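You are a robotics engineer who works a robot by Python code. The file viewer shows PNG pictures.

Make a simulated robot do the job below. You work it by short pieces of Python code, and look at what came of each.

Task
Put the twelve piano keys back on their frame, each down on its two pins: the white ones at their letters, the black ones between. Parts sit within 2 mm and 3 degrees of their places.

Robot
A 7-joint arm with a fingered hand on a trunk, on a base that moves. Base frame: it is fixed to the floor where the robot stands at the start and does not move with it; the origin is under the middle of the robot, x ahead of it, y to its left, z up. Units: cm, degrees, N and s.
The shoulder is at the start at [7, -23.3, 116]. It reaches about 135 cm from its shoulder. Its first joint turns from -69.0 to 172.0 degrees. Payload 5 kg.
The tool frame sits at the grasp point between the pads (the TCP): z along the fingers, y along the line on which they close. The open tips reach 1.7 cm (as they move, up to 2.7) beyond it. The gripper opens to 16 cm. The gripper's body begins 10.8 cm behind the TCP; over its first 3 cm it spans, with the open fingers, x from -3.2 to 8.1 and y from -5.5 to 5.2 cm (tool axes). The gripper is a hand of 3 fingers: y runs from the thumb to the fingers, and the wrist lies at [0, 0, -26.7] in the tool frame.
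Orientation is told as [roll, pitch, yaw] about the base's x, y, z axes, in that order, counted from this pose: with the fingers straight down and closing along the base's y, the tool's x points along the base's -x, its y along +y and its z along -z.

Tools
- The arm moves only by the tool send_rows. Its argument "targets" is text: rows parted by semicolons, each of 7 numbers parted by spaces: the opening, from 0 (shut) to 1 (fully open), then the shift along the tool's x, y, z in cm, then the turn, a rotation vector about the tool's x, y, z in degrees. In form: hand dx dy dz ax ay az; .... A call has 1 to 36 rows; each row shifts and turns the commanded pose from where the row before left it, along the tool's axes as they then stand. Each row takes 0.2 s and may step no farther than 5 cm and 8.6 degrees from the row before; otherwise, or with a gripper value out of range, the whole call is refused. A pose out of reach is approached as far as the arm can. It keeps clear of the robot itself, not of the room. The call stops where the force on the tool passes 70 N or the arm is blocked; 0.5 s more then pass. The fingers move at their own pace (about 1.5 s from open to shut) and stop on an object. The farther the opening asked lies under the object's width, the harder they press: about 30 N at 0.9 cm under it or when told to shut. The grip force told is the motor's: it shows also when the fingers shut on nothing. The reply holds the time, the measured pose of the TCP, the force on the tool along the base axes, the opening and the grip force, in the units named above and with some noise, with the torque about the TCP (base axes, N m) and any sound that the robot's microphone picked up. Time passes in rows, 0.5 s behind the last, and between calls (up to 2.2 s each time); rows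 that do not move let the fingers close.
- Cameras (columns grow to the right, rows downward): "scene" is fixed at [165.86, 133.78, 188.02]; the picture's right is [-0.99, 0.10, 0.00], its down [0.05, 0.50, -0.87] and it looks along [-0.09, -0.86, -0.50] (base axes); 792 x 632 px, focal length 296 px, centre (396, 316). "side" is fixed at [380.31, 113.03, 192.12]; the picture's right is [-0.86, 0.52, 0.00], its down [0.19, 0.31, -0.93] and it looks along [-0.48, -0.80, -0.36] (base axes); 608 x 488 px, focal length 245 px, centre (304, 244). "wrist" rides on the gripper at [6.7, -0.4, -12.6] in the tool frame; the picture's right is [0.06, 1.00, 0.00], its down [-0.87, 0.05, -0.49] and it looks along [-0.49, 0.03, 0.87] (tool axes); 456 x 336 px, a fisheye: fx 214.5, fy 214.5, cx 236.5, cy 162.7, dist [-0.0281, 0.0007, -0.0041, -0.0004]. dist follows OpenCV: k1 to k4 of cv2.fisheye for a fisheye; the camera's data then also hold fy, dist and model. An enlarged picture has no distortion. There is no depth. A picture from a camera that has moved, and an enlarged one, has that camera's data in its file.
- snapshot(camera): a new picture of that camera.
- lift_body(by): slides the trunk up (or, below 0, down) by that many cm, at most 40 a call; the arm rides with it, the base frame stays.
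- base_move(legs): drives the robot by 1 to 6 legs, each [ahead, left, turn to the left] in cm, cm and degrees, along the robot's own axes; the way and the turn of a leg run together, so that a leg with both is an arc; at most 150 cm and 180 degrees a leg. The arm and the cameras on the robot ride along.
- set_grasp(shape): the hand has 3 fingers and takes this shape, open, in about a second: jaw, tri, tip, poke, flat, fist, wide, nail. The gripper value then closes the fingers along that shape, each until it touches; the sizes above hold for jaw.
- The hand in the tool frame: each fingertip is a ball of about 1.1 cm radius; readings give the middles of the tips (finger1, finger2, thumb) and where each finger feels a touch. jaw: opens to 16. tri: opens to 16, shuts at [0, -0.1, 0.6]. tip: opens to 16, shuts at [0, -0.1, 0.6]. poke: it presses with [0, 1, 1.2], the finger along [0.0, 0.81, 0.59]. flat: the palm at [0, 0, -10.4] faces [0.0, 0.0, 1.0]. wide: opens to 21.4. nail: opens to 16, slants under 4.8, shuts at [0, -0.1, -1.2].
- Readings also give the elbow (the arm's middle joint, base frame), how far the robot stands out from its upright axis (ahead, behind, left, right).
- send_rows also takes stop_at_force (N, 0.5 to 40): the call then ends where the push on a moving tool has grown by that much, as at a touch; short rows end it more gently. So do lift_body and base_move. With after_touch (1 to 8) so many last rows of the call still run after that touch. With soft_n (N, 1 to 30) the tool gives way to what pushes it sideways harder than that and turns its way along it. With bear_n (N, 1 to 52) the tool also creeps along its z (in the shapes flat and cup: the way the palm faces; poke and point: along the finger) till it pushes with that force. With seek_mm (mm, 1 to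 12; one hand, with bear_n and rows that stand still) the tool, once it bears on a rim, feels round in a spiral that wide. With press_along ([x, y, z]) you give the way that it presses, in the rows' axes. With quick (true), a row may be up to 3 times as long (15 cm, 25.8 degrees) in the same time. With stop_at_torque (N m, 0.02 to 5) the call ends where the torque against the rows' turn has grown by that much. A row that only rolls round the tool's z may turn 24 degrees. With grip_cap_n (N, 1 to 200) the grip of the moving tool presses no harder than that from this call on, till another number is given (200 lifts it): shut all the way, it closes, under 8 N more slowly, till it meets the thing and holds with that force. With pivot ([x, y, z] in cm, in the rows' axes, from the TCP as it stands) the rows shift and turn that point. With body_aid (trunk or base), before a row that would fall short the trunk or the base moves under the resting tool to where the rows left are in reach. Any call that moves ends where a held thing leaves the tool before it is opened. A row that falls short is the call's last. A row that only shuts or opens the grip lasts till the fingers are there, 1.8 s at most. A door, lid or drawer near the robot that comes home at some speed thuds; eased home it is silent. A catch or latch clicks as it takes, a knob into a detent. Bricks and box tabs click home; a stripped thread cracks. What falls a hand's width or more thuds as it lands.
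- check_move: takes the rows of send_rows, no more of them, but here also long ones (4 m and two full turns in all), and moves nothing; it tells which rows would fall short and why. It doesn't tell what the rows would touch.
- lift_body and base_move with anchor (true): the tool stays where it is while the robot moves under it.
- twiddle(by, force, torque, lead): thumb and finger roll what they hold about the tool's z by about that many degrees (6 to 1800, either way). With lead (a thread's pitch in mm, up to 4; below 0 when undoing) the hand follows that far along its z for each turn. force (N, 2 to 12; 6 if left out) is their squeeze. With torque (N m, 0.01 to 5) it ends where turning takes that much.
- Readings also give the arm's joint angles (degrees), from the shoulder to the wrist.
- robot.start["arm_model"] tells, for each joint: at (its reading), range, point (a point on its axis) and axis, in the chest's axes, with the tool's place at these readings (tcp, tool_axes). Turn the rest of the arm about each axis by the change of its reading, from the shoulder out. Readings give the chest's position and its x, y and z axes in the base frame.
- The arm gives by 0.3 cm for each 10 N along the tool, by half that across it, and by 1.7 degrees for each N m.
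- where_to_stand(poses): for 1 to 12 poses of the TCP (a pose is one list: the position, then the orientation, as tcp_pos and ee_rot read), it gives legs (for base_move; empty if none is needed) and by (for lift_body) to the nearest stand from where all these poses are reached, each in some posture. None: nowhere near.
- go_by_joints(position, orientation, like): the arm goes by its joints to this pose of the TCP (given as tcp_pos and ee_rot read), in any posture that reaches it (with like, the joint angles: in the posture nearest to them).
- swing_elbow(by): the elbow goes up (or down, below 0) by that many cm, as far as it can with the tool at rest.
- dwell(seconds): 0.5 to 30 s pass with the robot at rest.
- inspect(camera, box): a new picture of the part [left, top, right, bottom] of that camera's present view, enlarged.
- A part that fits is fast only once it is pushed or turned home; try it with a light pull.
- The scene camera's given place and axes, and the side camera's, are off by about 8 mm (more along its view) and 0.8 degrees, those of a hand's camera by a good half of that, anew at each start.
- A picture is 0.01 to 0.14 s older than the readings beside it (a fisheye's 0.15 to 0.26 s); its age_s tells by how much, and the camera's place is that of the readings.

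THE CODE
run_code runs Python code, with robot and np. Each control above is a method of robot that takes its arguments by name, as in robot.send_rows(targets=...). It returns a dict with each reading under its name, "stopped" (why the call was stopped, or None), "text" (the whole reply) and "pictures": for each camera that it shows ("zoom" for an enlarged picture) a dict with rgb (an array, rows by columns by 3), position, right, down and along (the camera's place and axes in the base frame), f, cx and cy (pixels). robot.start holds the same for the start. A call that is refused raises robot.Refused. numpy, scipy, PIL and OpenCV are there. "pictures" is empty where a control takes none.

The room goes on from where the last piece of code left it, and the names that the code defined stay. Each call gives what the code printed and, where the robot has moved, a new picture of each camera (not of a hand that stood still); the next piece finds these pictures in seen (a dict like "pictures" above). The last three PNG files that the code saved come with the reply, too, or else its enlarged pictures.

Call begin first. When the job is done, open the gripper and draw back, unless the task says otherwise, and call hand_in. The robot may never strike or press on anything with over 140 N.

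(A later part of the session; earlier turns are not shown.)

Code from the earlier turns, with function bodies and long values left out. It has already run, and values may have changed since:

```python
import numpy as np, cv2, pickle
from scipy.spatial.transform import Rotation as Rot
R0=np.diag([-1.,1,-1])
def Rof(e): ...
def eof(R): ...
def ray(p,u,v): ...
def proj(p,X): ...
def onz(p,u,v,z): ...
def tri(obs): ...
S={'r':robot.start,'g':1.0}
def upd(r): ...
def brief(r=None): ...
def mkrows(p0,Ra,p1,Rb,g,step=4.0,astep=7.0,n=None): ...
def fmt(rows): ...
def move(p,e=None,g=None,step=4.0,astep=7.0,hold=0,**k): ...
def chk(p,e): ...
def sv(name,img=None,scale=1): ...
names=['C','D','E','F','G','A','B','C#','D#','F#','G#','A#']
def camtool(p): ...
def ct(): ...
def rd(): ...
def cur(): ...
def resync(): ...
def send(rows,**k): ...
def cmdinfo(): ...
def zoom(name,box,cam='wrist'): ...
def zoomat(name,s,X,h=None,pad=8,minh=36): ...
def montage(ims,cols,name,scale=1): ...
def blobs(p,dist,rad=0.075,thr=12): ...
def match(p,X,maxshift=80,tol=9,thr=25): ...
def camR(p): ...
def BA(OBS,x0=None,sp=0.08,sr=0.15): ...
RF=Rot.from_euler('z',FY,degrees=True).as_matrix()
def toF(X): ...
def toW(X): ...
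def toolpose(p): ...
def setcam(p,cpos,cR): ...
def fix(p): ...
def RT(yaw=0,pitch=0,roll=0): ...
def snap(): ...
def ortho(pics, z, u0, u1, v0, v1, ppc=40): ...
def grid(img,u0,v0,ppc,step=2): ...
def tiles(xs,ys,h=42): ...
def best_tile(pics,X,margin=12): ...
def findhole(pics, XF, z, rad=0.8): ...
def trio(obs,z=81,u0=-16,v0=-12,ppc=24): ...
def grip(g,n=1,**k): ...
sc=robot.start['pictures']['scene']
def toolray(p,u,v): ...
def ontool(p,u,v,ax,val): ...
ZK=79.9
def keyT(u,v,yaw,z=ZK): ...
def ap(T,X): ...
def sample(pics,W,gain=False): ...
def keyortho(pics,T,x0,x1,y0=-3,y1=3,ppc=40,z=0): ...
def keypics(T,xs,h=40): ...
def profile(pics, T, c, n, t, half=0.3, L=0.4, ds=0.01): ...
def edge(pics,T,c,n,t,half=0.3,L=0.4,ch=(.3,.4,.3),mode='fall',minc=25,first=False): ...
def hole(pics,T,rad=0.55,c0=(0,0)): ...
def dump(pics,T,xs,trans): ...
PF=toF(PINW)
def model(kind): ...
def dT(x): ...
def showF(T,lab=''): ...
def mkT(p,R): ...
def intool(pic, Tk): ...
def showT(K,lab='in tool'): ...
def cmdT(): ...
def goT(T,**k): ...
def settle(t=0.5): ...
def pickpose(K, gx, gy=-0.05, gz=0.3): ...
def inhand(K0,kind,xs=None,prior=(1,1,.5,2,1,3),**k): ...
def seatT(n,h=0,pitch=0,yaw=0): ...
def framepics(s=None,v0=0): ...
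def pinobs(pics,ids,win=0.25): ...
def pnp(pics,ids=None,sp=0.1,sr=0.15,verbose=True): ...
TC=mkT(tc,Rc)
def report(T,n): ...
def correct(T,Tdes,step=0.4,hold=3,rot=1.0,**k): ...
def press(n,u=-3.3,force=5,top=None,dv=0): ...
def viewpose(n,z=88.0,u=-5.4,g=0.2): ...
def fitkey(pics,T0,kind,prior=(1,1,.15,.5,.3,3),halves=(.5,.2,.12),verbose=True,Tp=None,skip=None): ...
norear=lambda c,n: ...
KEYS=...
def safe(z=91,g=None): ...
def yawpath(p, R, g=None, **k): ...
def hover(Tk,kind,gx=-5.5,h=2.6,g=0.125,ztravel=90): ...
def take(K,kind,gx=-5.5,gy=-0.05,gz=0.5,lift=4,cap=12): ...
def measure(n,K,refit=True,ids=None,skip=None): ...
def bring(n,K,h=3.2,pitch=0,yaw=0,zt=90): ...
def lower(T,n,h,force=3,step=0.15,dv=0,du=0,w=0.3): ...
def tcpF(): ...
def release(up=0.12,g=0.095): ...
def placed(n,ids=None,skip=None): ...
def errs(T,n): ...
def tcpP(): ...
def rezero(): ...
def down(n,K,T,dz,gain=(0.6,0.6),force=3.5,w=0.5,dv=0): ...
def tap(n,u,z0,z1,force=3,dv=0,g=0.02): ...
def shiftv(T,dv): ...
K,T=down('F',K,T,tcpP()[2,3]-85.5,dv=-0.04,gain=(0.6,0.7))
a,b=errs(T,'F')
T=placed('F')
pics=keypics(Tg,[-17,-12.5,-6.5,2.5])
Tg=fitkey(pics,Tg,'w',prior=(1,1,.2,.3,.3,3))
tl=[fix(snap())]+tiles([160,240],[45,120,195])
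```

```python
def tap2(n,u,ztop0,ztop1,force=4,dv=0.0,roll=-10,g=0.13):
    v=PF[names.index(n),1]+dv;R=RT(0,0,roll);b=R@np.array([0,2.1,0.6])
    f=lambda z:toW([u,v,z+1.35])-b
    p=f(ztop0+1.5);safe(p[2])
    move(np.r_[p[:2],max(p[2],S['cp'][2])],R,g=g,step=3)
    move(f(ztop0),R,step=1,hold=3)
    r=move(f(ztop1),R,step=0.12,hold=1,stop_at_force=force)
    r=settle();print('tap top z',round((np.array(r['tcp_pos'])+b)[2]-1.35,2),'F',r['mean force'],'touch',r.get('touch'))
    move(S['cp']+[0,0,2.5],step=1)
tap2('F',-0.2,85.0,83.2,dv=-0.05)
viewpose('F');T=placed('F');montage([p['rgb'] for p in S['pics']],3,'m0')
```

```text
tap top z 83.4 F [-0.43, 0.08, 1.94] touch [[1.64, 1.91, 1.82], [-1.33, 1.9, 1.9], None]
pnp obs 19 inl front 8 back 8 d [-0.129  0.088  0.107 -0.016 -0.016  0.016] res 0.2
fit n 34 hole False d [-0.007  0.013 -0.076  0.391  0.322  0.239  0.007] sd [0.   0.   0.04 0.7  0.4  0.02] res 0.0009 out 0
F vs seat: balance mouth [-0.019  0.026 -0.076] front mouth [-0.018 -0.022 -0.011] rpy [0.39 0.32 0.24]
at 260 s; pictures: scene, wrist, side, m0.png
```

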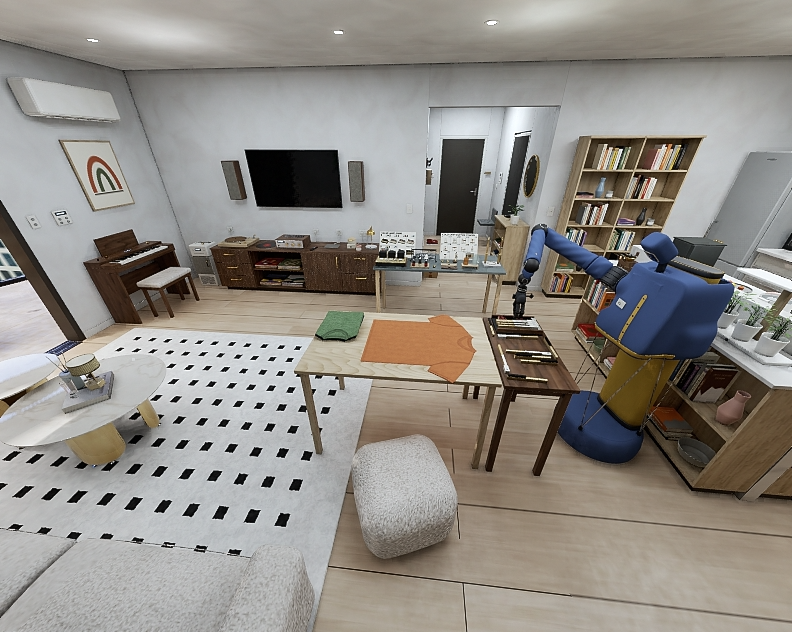

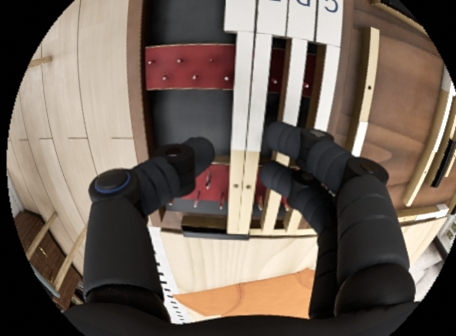

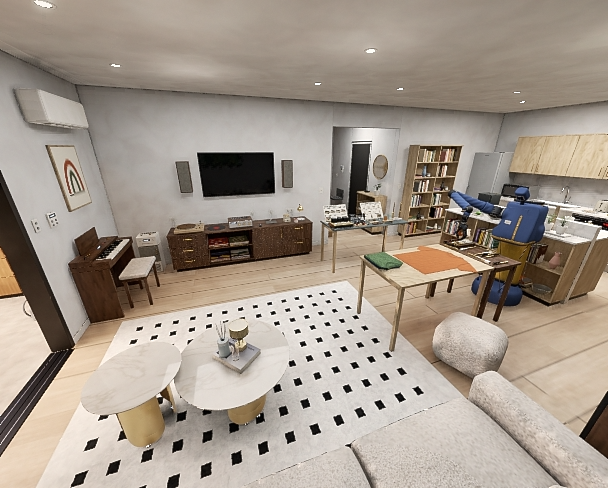

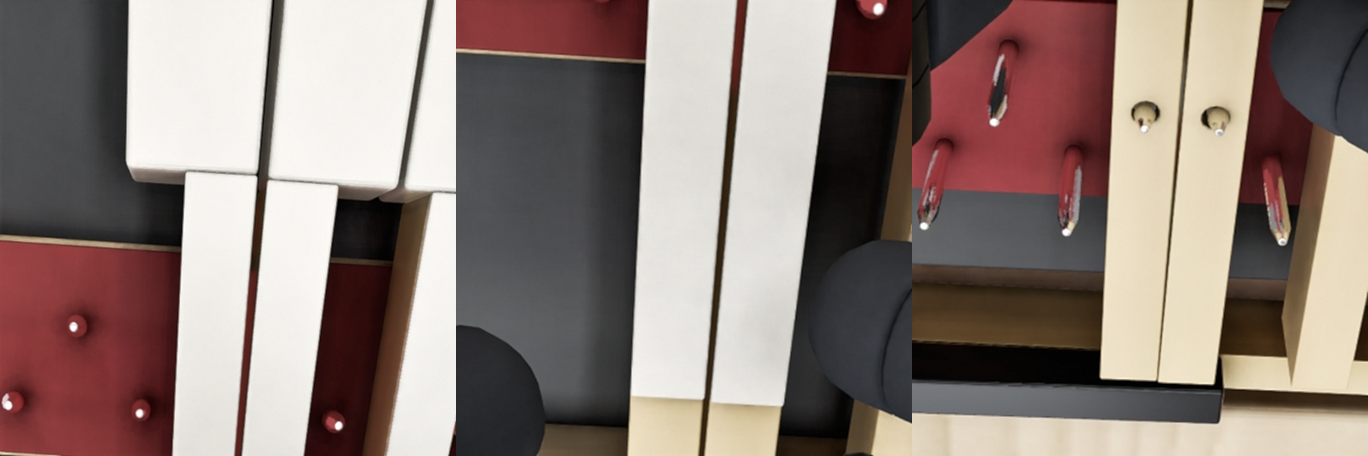

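```python
S['flip']=False
RZ180=np.diag([-1.,-1,1])
def kxs(kind):
    if S['flip']: return [0.3,-4.5,-12.5] if kind=='w' else [1,-3.5,-10]
    return [-12.5,-6.5,2.5] if kind=='w' else [-12,-6.5,0.5]
def gripR(Tw):
    yaw=np.degrees(np.arctan2(Tw[1,0],Tw[0,0]))+(180 if S['flip'] else 0);return Rot.from_euler('z',yaw,degrees=True).as_matrix()@R0
def pickpose(K,gx,gy=-0.05,gz=0.3):
    Tw=cmdT()@K;R=gripR(Tw);return mkT(ap(Tw,[gx,0,0])-R@np.array([0,gy,gz]),R)
def hover(Tk,kind,gx=-7.3,h=2.6,g=0.125,ztravel=90):
    R=gripR(Tk);p=ap(Tk,[gx,0,0]);safe(ztravel)
    yawpath(np.r_[p[:2],ztravel],R,g=g)
    move(np.r_[p[:2],ZK+h],R,g=g,step=2,hold=4);settle()
    pics=keypics(Tk,kxs(kind));S['pics']=pics
    T=fitkey(pics,Tk,kind,prior=(1,1,.3,.3,.3,3));showF(T);K=intool(pics[0],T);showT(K);return K,T
def inhand(K0,kind,xs=None,prior=(1,1,.5,2,1,3),**k):
    s=fix(snap());T0=mkT(s['position'],camR(s))@np.linalg.inv(TC)@K0
    pics=keypics(T0,xs or kxs(kind))
    T=fitkey(pics,T0,kind,prior=prior,**k);K=intool(pics[0],T);showT(K);S['pics']=pics;S['T']=T
    return K
def take(K,kind,gx=-7.3,gy=-0.05,gz=0.5,lift=4,cap=12,force=4):
    G=pickpose(K,gx,gy,gz)
    move(np.r_[G[:2,3],S['cp'][2]],G[:3,:3],hold=1)
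    r=goT(G,step=0.4,hold=2,stop_at_force=force);brief()
    if r['stopped']: return None
    return closeup(kind,gx,gy,gz,lift,cap)
def closeup(kind,gx,gy,gz,lift=4,cap=12):
    r=grip(0.0,2,grip_cap_n=6);r=grip(0.0,3,grip_cap_n=cap);brief();print(r['fingertips'],r.get('touch'))
    K1=inhand(mkT([-gx,-0.05,gz],R0@RZ180) if S['flip'] else mkT([gx,-0.05,gz],R0),kind)
    r=move(S['cp']+[0,0,lift],step=0.8,hold=3);settle();brief();print(r.get('touch'))
    return inhand(K1,kind,prior=(.3,.3,.3,2,1,1),halves=(.2,.12))
S['flip']=True
K,T=hover(KEYS['G'],'w',h=4.5,g=0.118)
G=pickpose(K,-7.3,-0.12,2.4);goT(G,step=0.5,hold=3,stop_at_force=3);settle();brief()
pics=keypics(T,kxs('w'));T=fitkey(pics,T,'w',prior=(1,1,.3,.3,.3,3));showF(T);K=intool(pics[0],T);showT(K)
zoom('w1',[70,90,250,270]);sv('w1',scale=2)
```

```text
fit n 33 hole True d [-0.055  0.045 -0.023  0.065  0.052 -0.013  0.008] sd [0.   0.   0.02 0.27 0.09 0.02] res 0.0015 out 0
 hole uvz [-10.76   14.576  79.774] rpy [   0.01    0.2  -178.26]
in tool [7.286 0.061 4.69 ] rpy [ -0.25   0.04 179.78]
t 266.1 p [68.2, -18.98, 82.11] e [-0.2, -0.2, -10.0] F [0.5, -0.7, 0.9] M [-0.01, -0.01, 0.0] w 1.78 gf 0.0 stop None
fit n 30 hole True d [ 0.001 -0.007 -0.022  0.046  0.166  0.053  0.008] sd [0.   0.   0.02 0.27 0.08 0.02] res 0.0011 out 0
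 hole uvz [-10.761  14.583  79.753] rpy [   0.05    0.37 -178.21]
in tool [ 7.263 -0.156  2.339] rpy [ -0.14   0.19 179.81]
at 266 s; pictures: scene, wrist, side, w1.png
```

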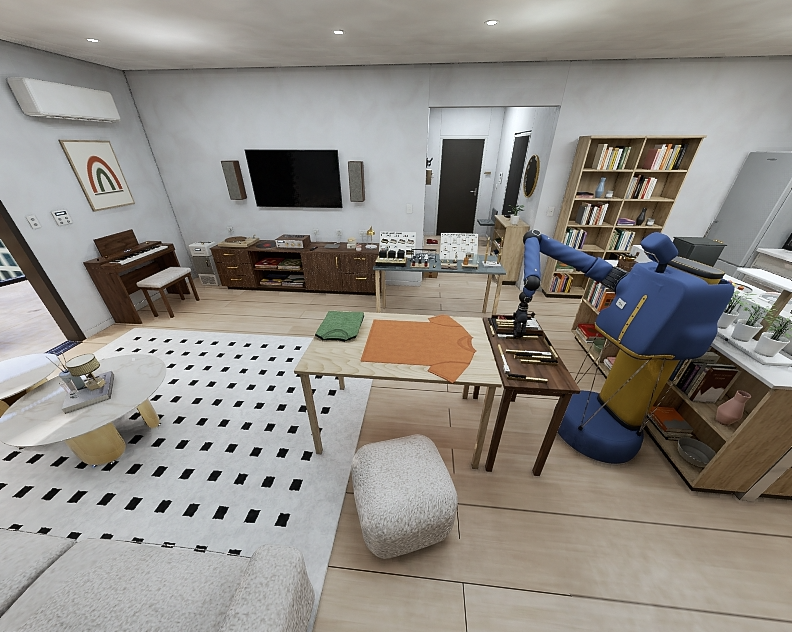

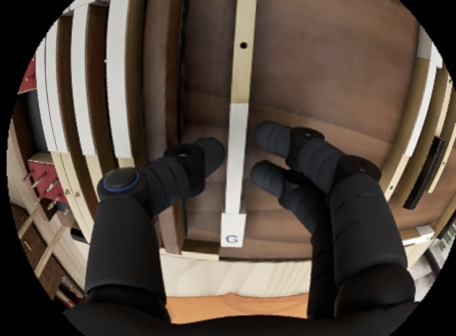

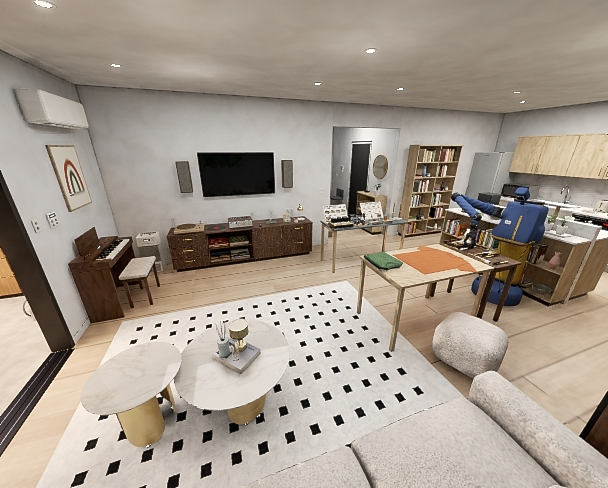

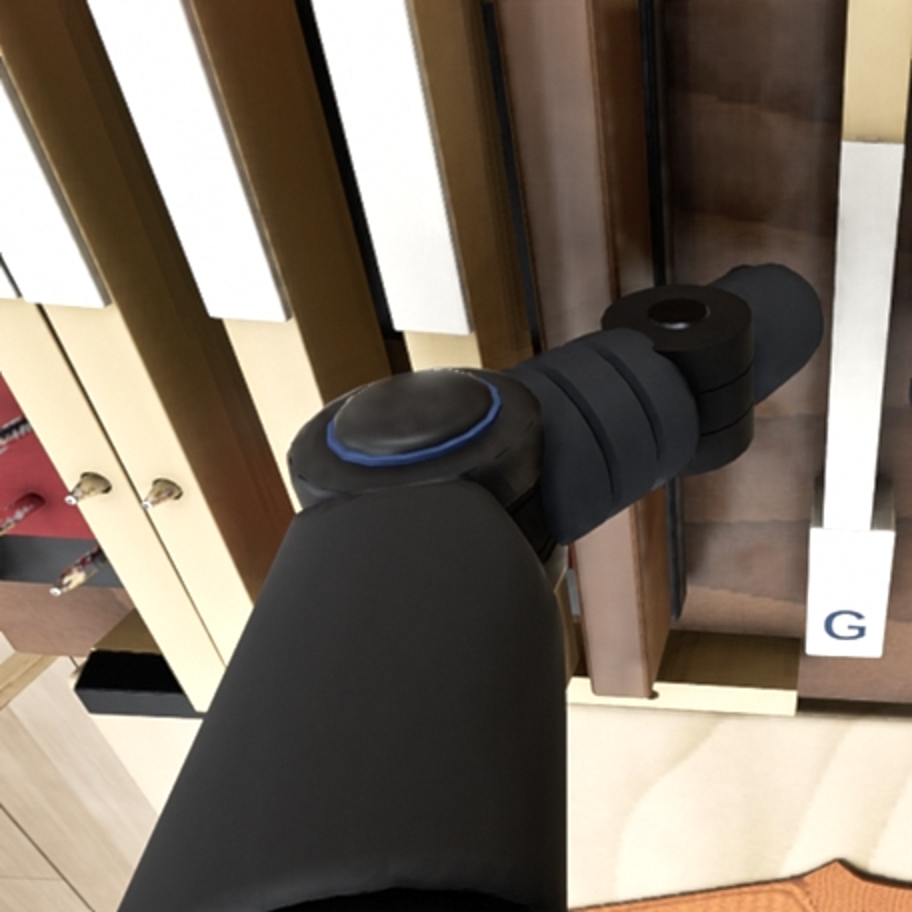

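```python
K=take(K,'w',gy=-0.12,gz=0.5,force=3,lift=5)
montage([p['rgb'] for p in S['pics']],3,'m1')
if K is not None:
    Td=seatT('G',3.2)@np.linalg.inv(K);print(eof(Td[:3,:3]))
    p0,Ra=cur();rows=mkrows(p0,Ra,np.r_[p0[:2],92],RT(90),0,400,170)+mkrows(np.r_[p0[:2],92],RT(90),Td[:3,3],Td[:3,:3],0,400,170)
    print(robot.check_move(targets=fmt(rows))['text'])
```

```text
STOPPED stopped in row 6: the force on the tool changed by as much as was asked; the commanded pose now lies on the row's line, as far along as the tool got
t 268.3 p [68.18, -18.98, 80.69] e [-0.3, -0.2, -10.0] F [1.6, 0.5, 0.3] M [-0.02, 0.01, 0.06] w 1.93 gf 0.1 stop stopped in row 6: the force on the tool changed by as much as was asked; the commanded pose now lies on the row's line, as far along as the tool got
at 268 s; pictures: scene, wrist, side, m1.png
```

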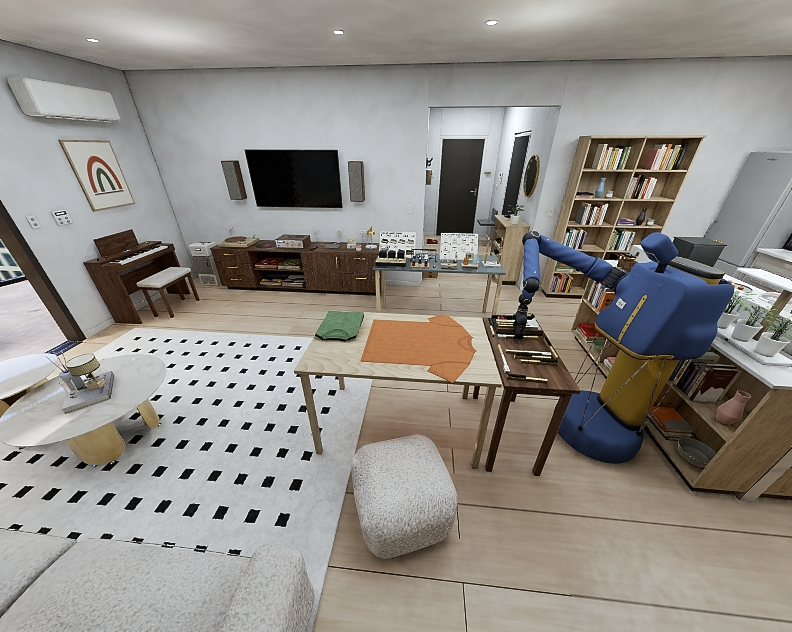

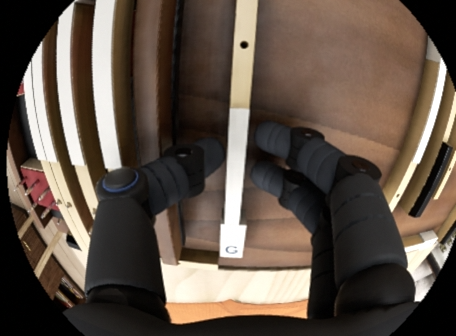

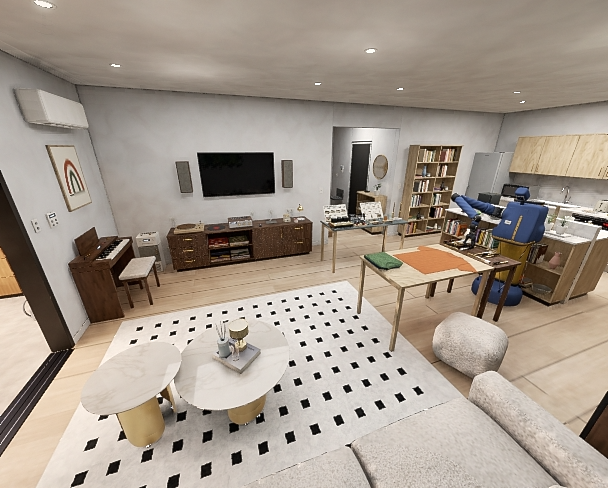

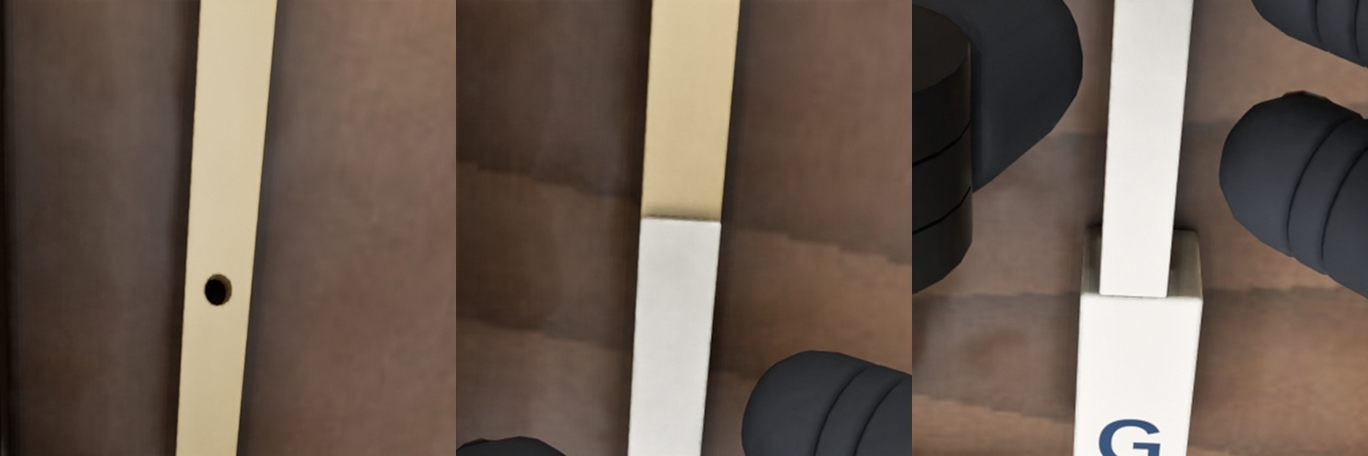

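```python
r=settle();print(r['text'])
pics=keypics(T,kxs('w'));T=fitkey(pics,T,'w',prior=(1,1,.3,.3,.3,3));showF(T);K=intool(pics[0],T);showT(K)
zoom('w1',[140,110,260,230]);sv('w1',scale=1.6)
uv=proj(sc,S['cp']);zoom('s1',[uv[0]-14,uv[1]-16,uv[0]+14,uv[1]+8],'scene');sv('s1',scale=0.8)
```

```text
clock: 268.8
tcp_pos: [68.18, -18.97, 80.7]
ee_rot: [-0.3, -0.2, -10.0]
contact_force: [-0.3, 0.5, -0.6]
mean force: [0.66, 0.61, 0.65]
moment: [-0.02, 0.04, 0.02]
width: 1.88
grasp_force: 0.1
shape: jaw
fingertips: [[1.46, 1.91, 0.56], [-1.57, 2.01, 0.61], [0.03, -2.1, 0.52]]
touch: [-, -, [-0.04, -4.78, -1.55]]
joint angles: [115.4, 35.9, -124.2, 116.7, -64.9, 9.7, 87.0]
elbow: [50.52, -53.86, 134.39]
trunk travel left (down, up): [-55.0, 39.0]
robot x, y, heading: [-0.15, -0.13, -0.1]
stands out: [73.2, 28.0, 28.0, 63.8]
chest position: [0.6, -0.44, 115.98]
chest axes: [[1.0, 0.0, -0.0045], [0.0, 1.0, 0.0037], [0.0045, -0.0037, 1.0]]
fit n 30 hole True d [ 0.028  0.117 -0.038  0.082 -0.036 -0.066  0.008] sd [0.   0.   0.02 0.26 0.07 0.02] res 0.0015 out 0
 hole uvz [-10.785  14.465  79.715] rpy [   0.13    0.33 -178.27]
in tool [ 7.244 -0.196  0.962] rpy [ -0.17   0.15 179.74]
at 269 s; pictures: scene, wrist, side, w1.png, s1.png
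```

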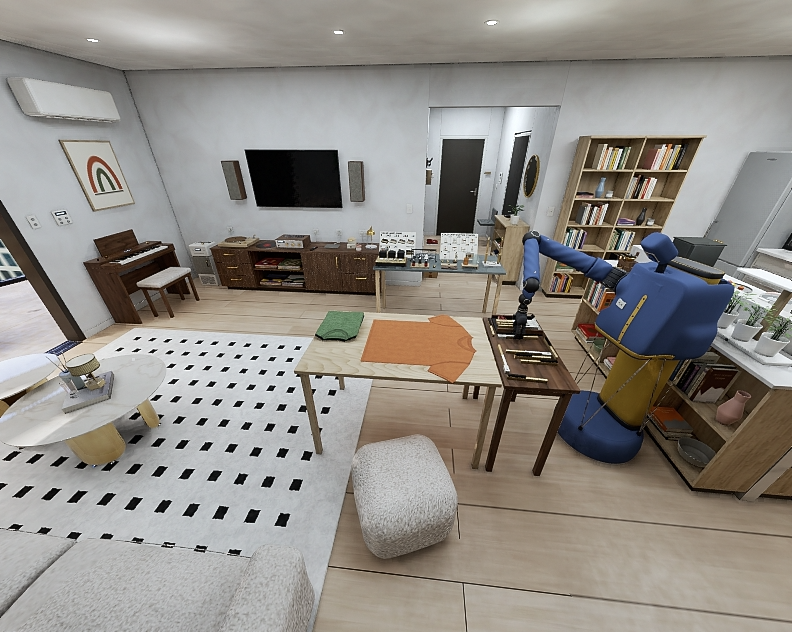

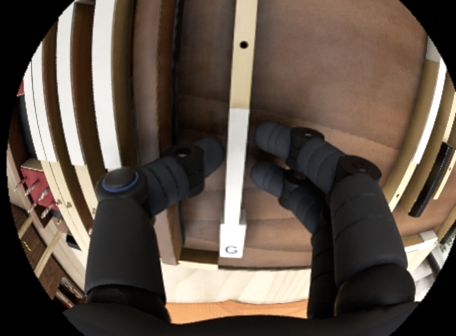

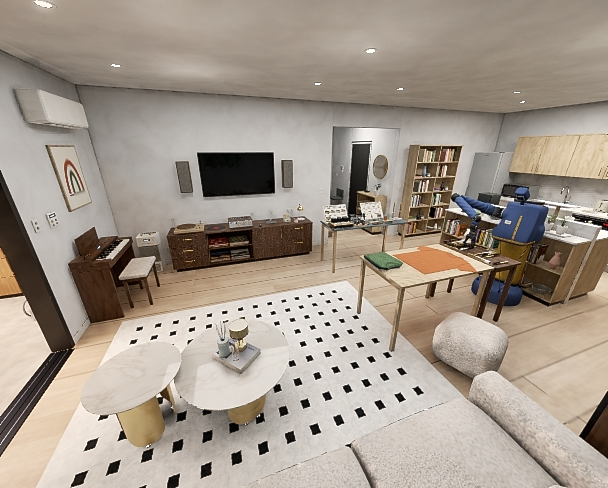

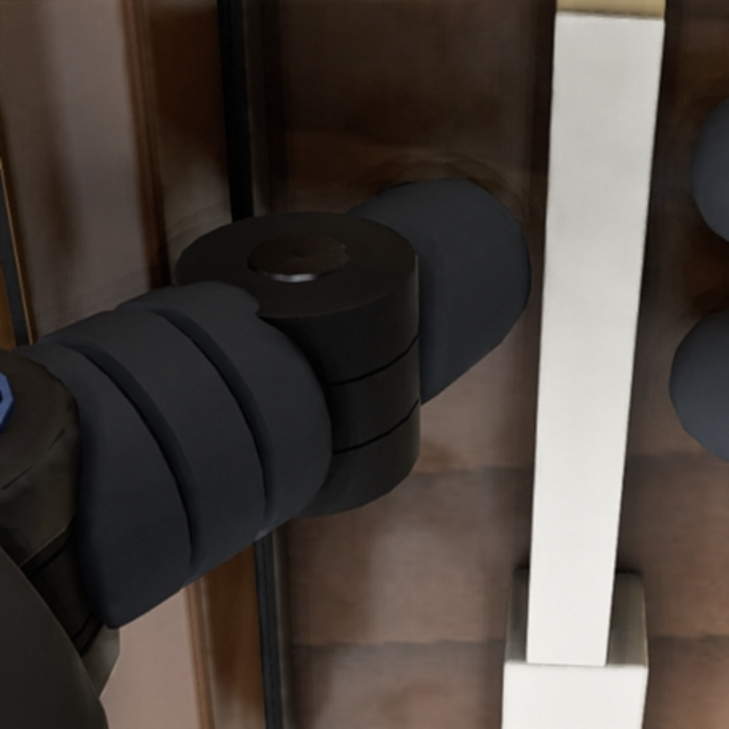

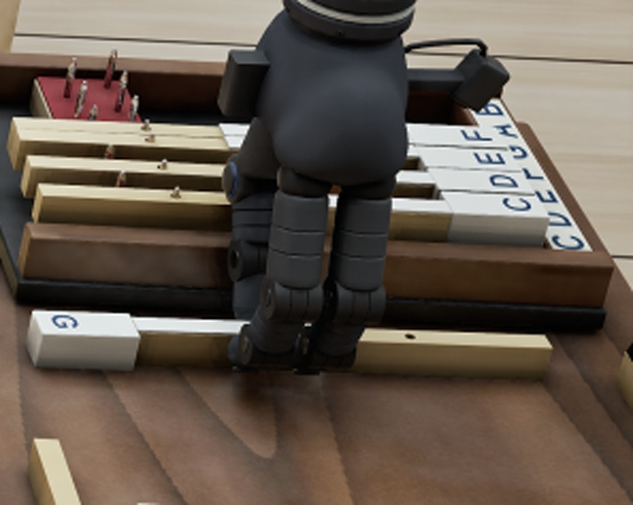

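```python
move(S['cp']+RF@[0,0.18,0],hold=1)
r=move(S['cp']+RF@[0,0.2,-0.47],step=0.1,hold=2,stop_at_force=4);r=settle();print(r['mean force'],r.get('touch'))
pics=keypics(T,kxs('w'));T=fitkey(pics,T,'w',prior=(1,1,.3,3,.3,3));showF(T);K=intool(pics[0],T);showT(K)
if K[2,3]<0.68:
    r=grip(0.0,2,grip_cap_n=6);r=grip(0.0,3,grip_cap_n=12);brief();print(r['fingertips'],r.get('touch'))
    K=inhand(mkT([7.25,-0.05,K[2,3]],R0@RZ180),'w')
    move(S['cp']+RF@[0,0.3,1],step=0.4);r=move(S['cp']+RF@[0,0.7,4],step=0.8,hold=3);settle();brief()
    K=inhand(K,'w',prior=(.3,.3,.3,2,1,1),halves=(.2,.12))
    Td=seatT('G',3.2)@np.linalg.inv(K);print(eof(Td[:3,:3]))
    p0,Ra=cur();rows=mkrows(p0,Ra,np.r_[p0[:2],92],RT(90),0,400,170)+mkrows(np.r_[p0[:2],92],RT(90),Td[:3,3],Td[:3,:3],0,400,170)
    print(robot.check_move(targets=fmt(rows))['text'])
montage([p['rgb'] for p in S['pics']],3,'m1')
```

```text
[0.55, 1.06, 1.85] [None, None, [-0.02, -5.08, -1.97]]
fit n 30 hole True d [-0.038 -0.17   0.009  0.139 -0.068  0.125  0.008] sd [0.   0.   0.02 0.5  0.07 0.02] res 0.0006 out 0
 hole uvz [-10.752  14.636  79.724] rpy [   0.27    0.26 -178.15]
in tool [ 7.211 -0.417  0.475] rpy [ -0.14   0.12 179.92]
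t 273.7 p [68.23, -18.7, 80.24] e [-0.2, -0.1, -10.1] F [-1.0, 0.2, -0.7] M [-0.03, 0.02, 0.0] w 0.84 gf 12.0 stop None
[[1.45, 1.35, 0.6], [-1.48, 1.49, 0.64], [-0.04, -1.54, 0.54]] [[1.5, 0.68, 0.66], [-1.53, 0.58, 0.67], [-0.03, -0.64, 0.5]]
fit n 30 hole True d [-0.035  0.042  0.093  1.915  0.257  0.391  0.006] sd [0.   0.   0.02 0.49 0.07 0.02] res 0.0015 out 0
in tool [ 7.215 -0.092  0.381] rpy [   1.92    0.25 -179.6 ]
t 277.1 p [68.54, -17.56, 85.21] e [-0.2, -0.1, -10.1] F [0.4, -0.4, 0.2] M [0.01, -0.01, -0.02] w 0.83 gf 12.1 stop None
fit n 30 hole True d [ 0.002 -0.025 -0.031  0.113  0.216 -0.242  0.007] sd [0.   0.   0.02 0.5  0.07 0.02] res 0.0018 out 0
in tool [ 7.217 -0.069  0.413] rpy [   2.03    0.48 -179.84]
[  2.0259   0.4804 167.778 ]
every row is in reach
fingertips at the last pose, as now bent (base frame): [[62.1, -36.7, 86.4], [59.1, -36.2, 86.4], [61.3, -33.6, 86.4]]
at 277 s; pictures: scene, wrist, side, m1.png
```

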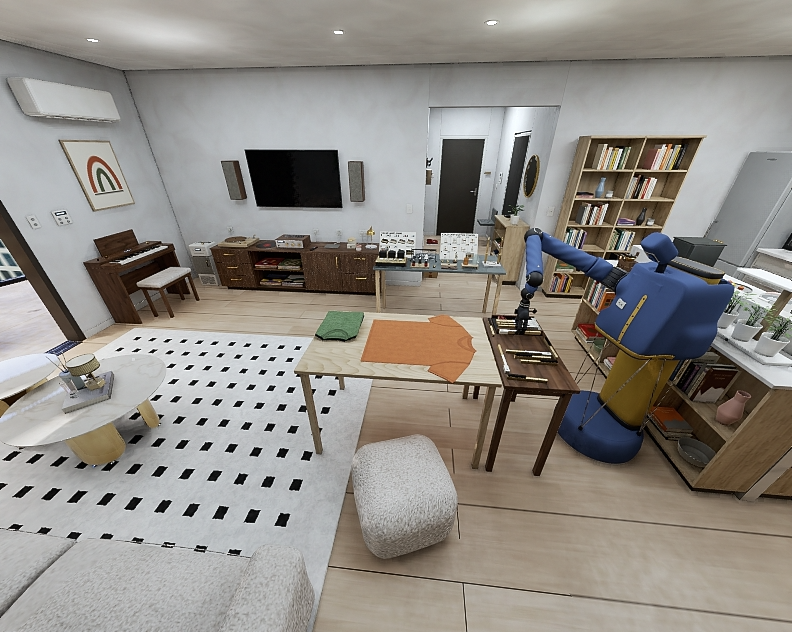

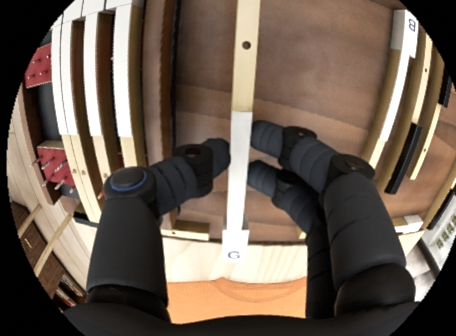

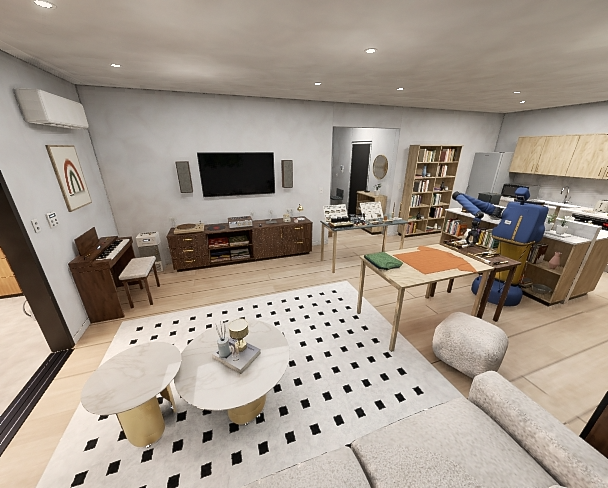

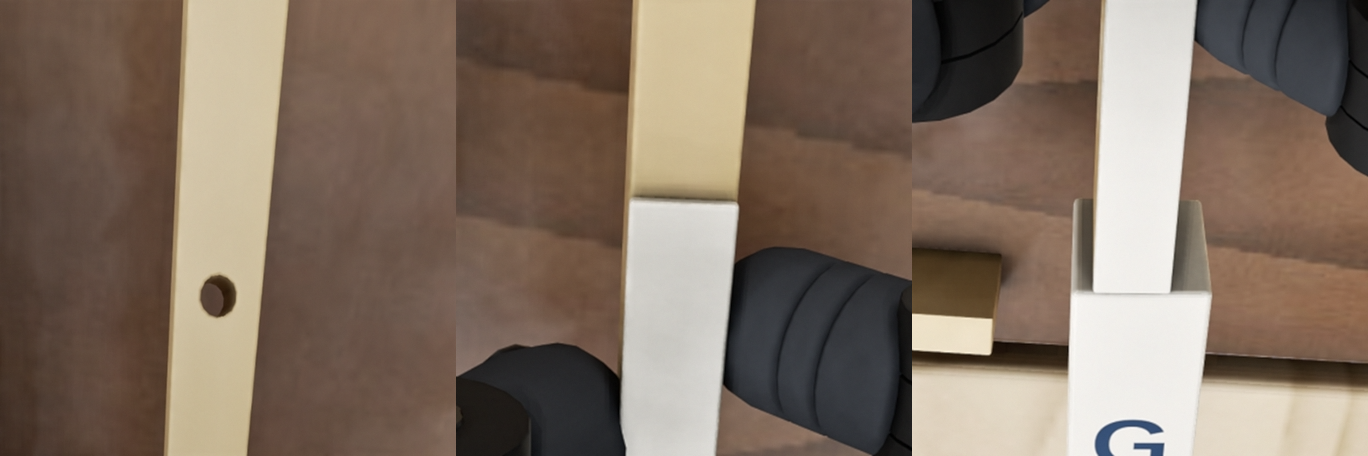

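```python
def framepics(s=None,v0=0):
    s=s or fix(snap());out=[]
    for u,z in((-10.8,82.4),(1.2,83.9)):
        for v in((-5.8,0,5.8) if (u<0)!=S['flip'] else (-4.3,4.3)):
            uv=proj(s,toW([u,v,z]));h=45
            if not(-10<uv[1]<300 and 40<uv[0]<416): continue
            uv[1]=np.clip(uv[1],h,336-h);uv[0]=np.clip(uv[0],h,456-h)
            out.append(fix(zoom(None,[uv[0]-h,uv[1]-h,uv[0]+h,uv[1]+h])))
    return out
K,T=bring('G',K,pitch=0,zt=91);tcpF();rezero()
montage([p['rgb'] for p in S['fp']+S['pics'][:1]],3,'m1')
```

```text
t 286.5 p [60.86, -34.89, 86.97] e [1.8, 0.3, 167.5] F [0.4, -0.9, -1.1] M [0.03, 0.03, -0.03] w 0.84 gf 11.5 stop None
fit n 30 hole True d [ 0.005  0.04   0.058 -0.231 -0.369  0.274  0.006] sd [0.   0.   0.02 0.45 0.07 0.02] res 0.0017 out 0
in tool [ 7.222 -0.107  0.354] rpy [   1.8     0.1  -179.58]
pnp obs 17 inl front 1 back 9 d [-0.02  -0.086  0.086 -0.09  -0.002 -0.015] res 0.47
G vs seat: balance mouth [-0.058 -0.046  3.292] front mouth [-0.058 -0.042  3.246] rpy [-0.14 -0.23 -0.02]
   tcp by pins - cmd (frame axes) [-0.071 -0.045  0.051] [ 0.09  0.14 -0.29]
at 287 s; pictures: scene, wrist, side, m1.png
```

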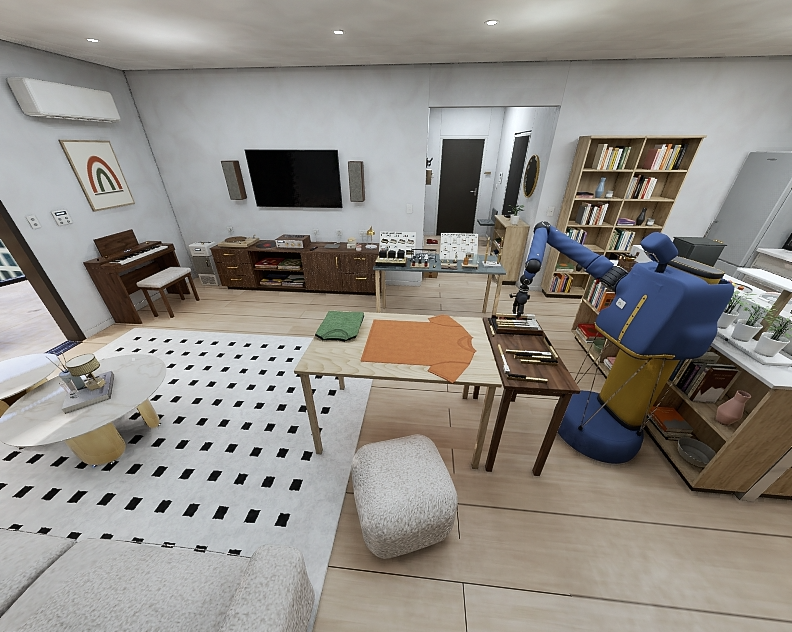

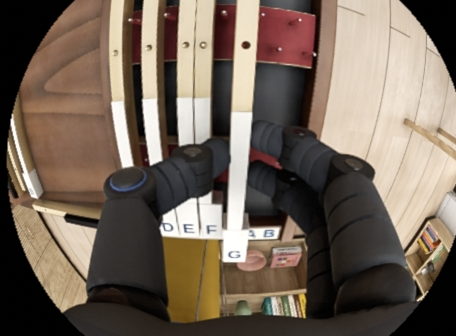

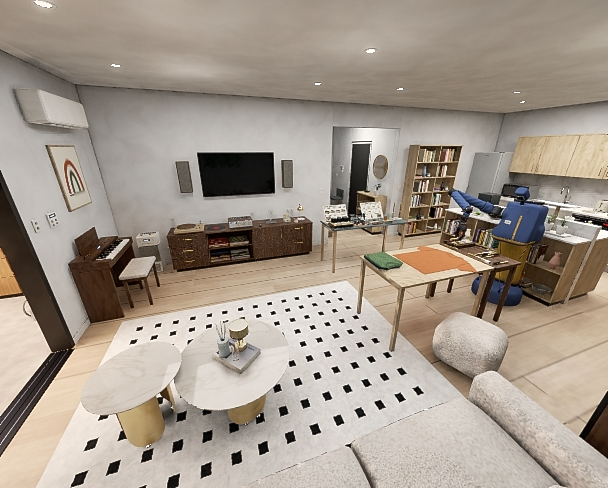

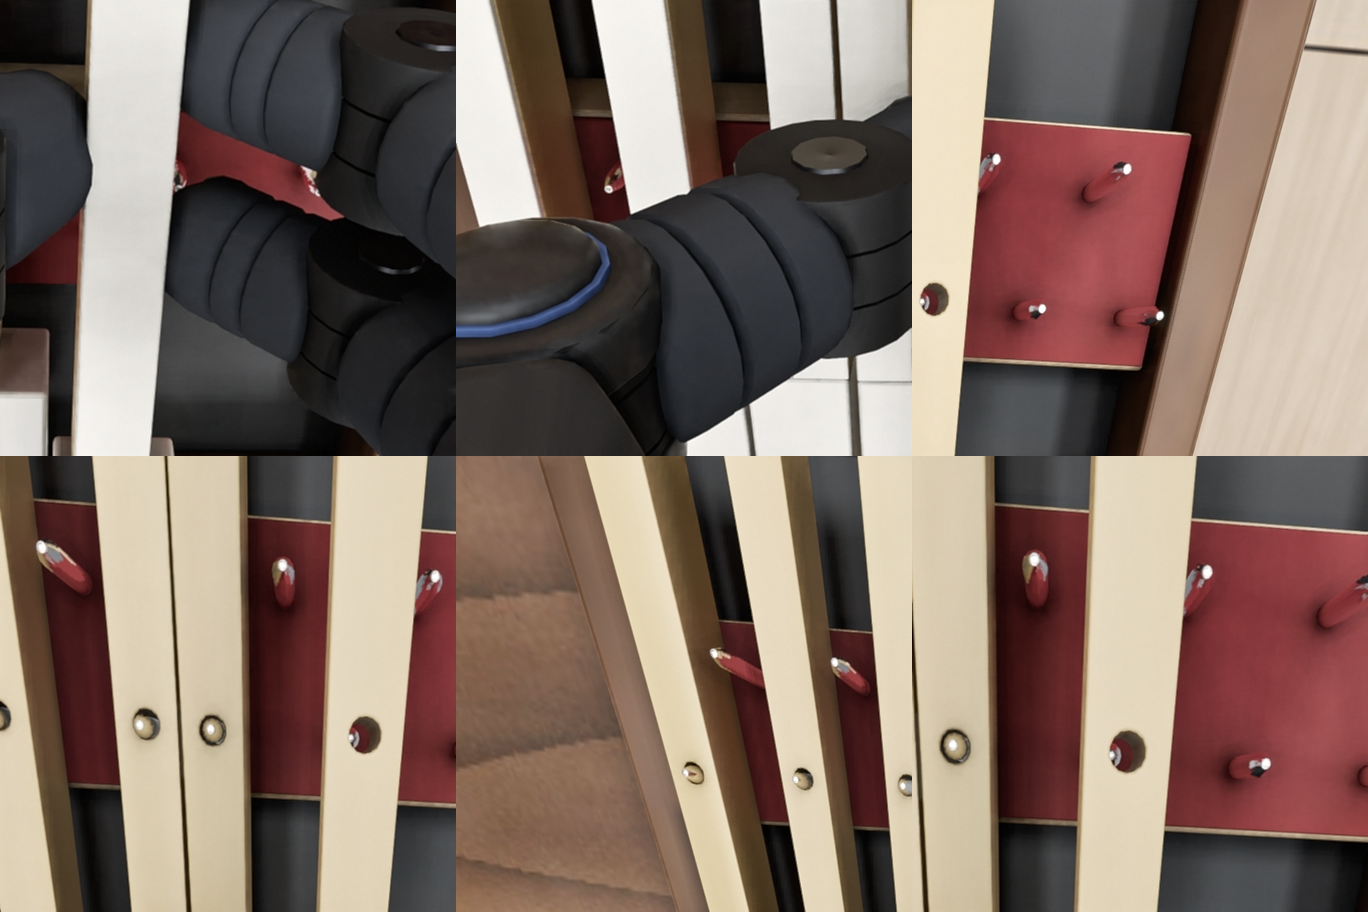

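```python
correct(T,seatT('G',2.75,pitch=-0.3,yaw=0.2));settle();K,T=measure('G',K)
K,T=down('G',K,T,0.7,dv=-0.03)
montage([p['rgb'] for p in S['pics']],3,'m1')
```

```text
F [0.16, -0.03, -0.65] M [0.0, -0.03, -0.01] w 0.84 None
fit n 30 hole True d [ 0.004  0.003  0.02  -0.031 -0.07   0.012  0.006] sd [0.   0.   0.02 0.45 0.07 0.02] res 0.0020 out 0
in tool [ 7.225 -0.109  0.334] rpy [   1.77    0.03 -179.57]
pnp obs 18 inl front 1 back 10 d [ 0.034 -0.077  0.1   -0.071  0.026 -0.02 ] res 0.43
G vs seat: balance mouth [0.042 0.059 2.719] front mouth [ 0.043 -0.043  2.667] rpy [-0.12 -0.26  0.51]
  down: None F [0.05, -0.02, -0.4]
fit n 30 hole True d [-0.004 -0.001 -0.023  0.158  0.117 -0.081  0.007] sd [0.   0.   0.02 0.45 0.07 0.02] res 0.0019 out 0
in tool [ 7.222 -0.108  0.356] rpy [   1.92    0.15 -179.64]
pnp obs 14 inl front 1 back 7 d [-0.036 -0.122  0.076  0.03   0.105  0.009] res 0.65
G vs seat: balance mouth [-0.04  -0.039  2.007] front mouth [-0.039 -0.128  1.988] rpy [ 0.12 -0.1   0.44]
  tcp z 85.78
at 291 s; pictures: scene, wrist, side, m1.png
```

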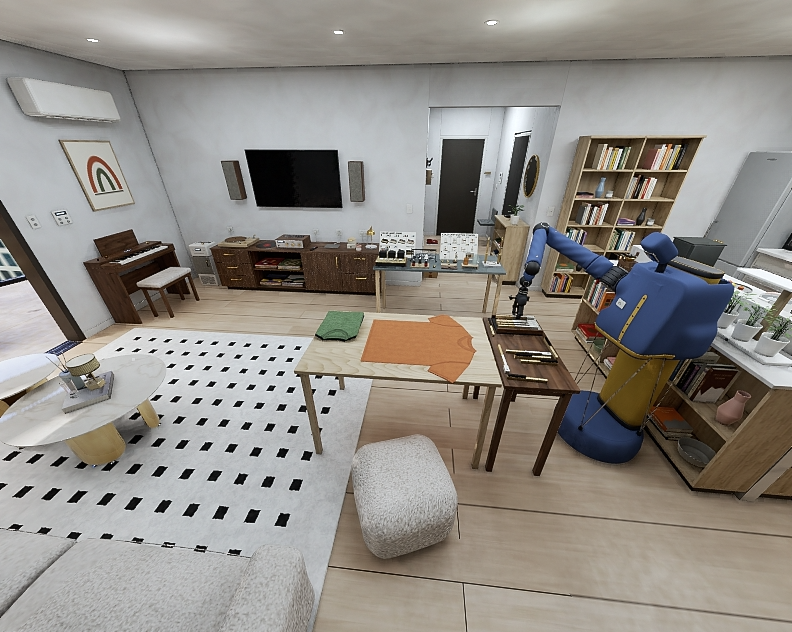

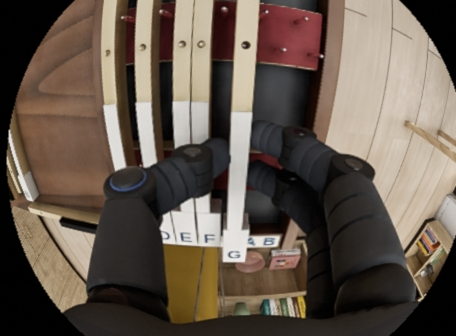

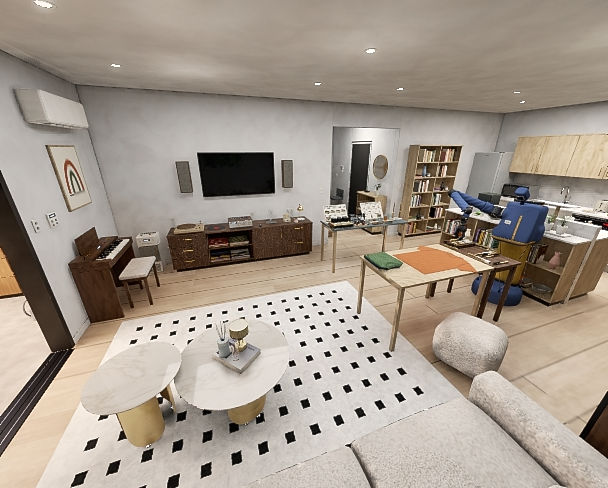

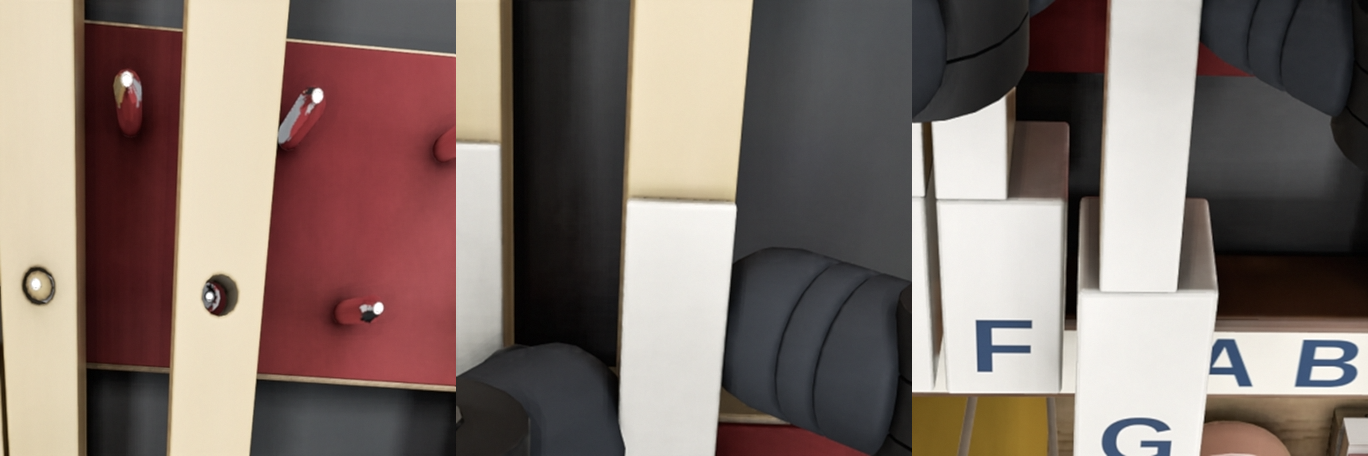

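```python
K,T=down('G',K,T,tcpP()[2,3]-85.15,gain=(0.6,0.9))
print(S['r'].get('touch'))
montage([p['rgb'] for p in S['pics']],3,'m1')
```

```text
down: stopped in row 5:  F [-0.09, -0.74, 1.09]
fit n 30 hole True d [ 0.002 -0.026  0.002  0.027  0.052 -0.121  0.007] sd [0.   0.   0.02 0.45 0.07 0.02] res 0.0016 out 0
in tool [ 7.223 -0.082  0.355] rpy [   1.95    0.2  -179.76]
pnp obs 10 inl front 0 back 7 d [-0.094 -0.065  0.066 -0.075  0.045 -0.025] res 0.67
G vs seat: balance mouth [0.019 0.057 1.648] front mouth [ 0.019 -0.004  1.633] rpy [ 0.07 -0.07  0.3 ]
  tcp z 85.42
[[1.55, 0.62, 0.58], [-1.48, 0.55, 0.63], [0.0, -0.79, 0.58]]
at 293 s; pictures: scene, wrist, side, m1.png
```

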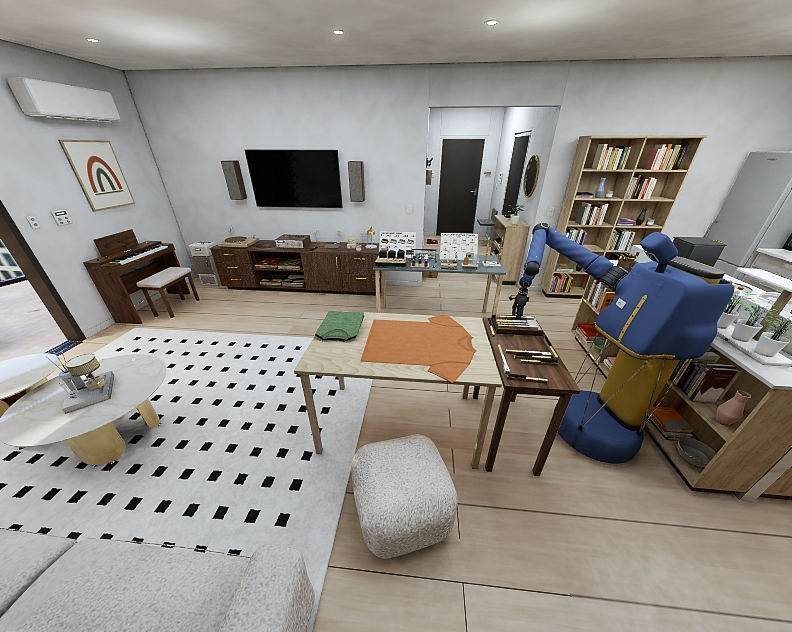

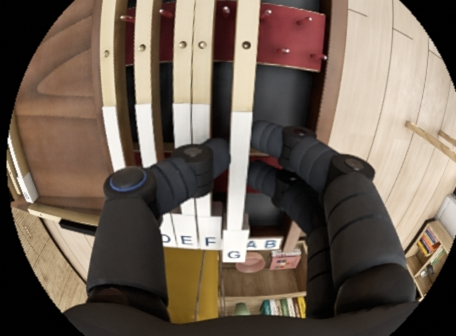

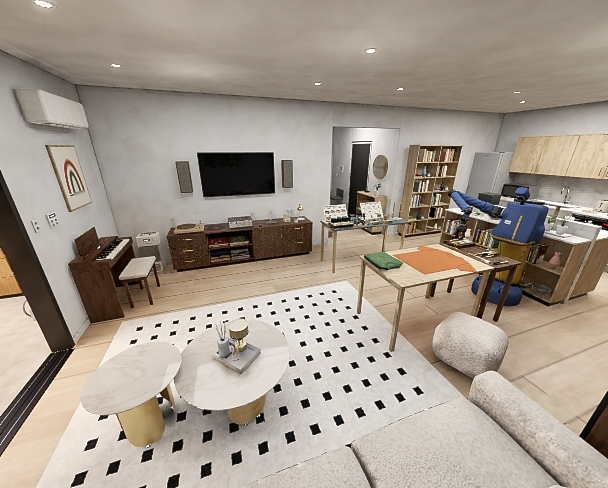

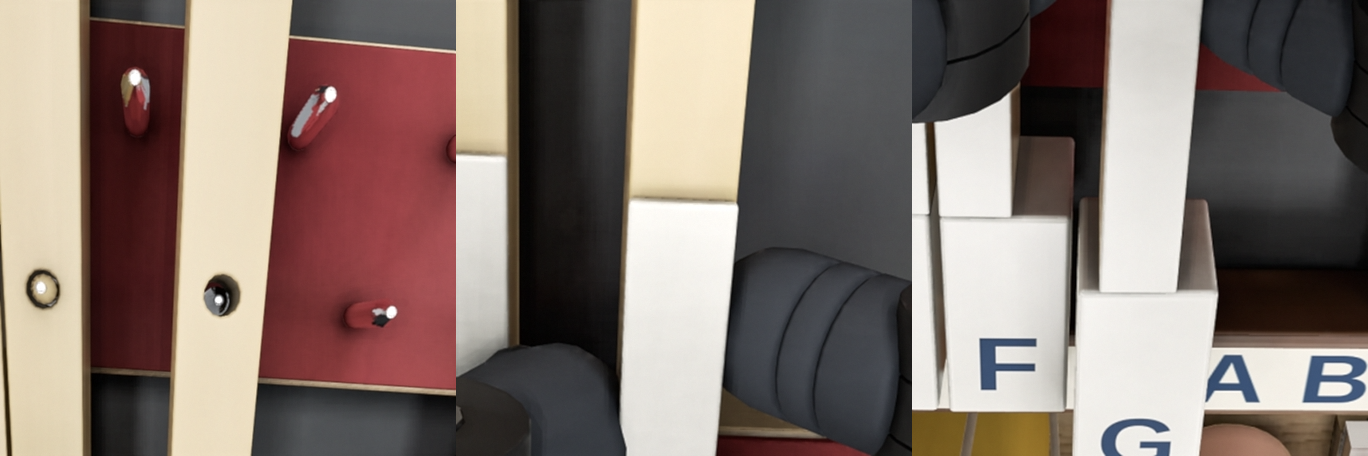

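```python
release(up=0.1);S['flip']=False
safe(91);yawpath(toW([-5.4,PF[4,1],91]),RT(0));viewpose('G');T=placed('G')
montage([p['rgb'] for p in S['pics']],3,'m1')
```

```text
t 294.7 p [61.07, -34.85, 85.36] e [1.8, 0.4, 168.0] F [0.1, -1.9, 1.1] M [-0.04, -0.01, 0.01] w 1.33 gf 0.1 stop None
pnp obs 19 inl front 7 back 7 d [-0.104  0.084  0.006  0.016  0.006  0.   ] res 0.34
fit n 34 hole False d [ 0.037 -0.012 -0.013  0.208 -0.132 -0.145  0.013] sd [0.   0.   0.04 0.7  0.39 0.02] res 0.0008 out 0
G vs seat: balance mouth [ 0.042 -0.005 -0.013] front mouth [ 0.042  0.024 -0.04 ] rpy [ 0.21 -0.13 -0.15]
at 305 s; pictures: scene, wrist, side, m1.png
```

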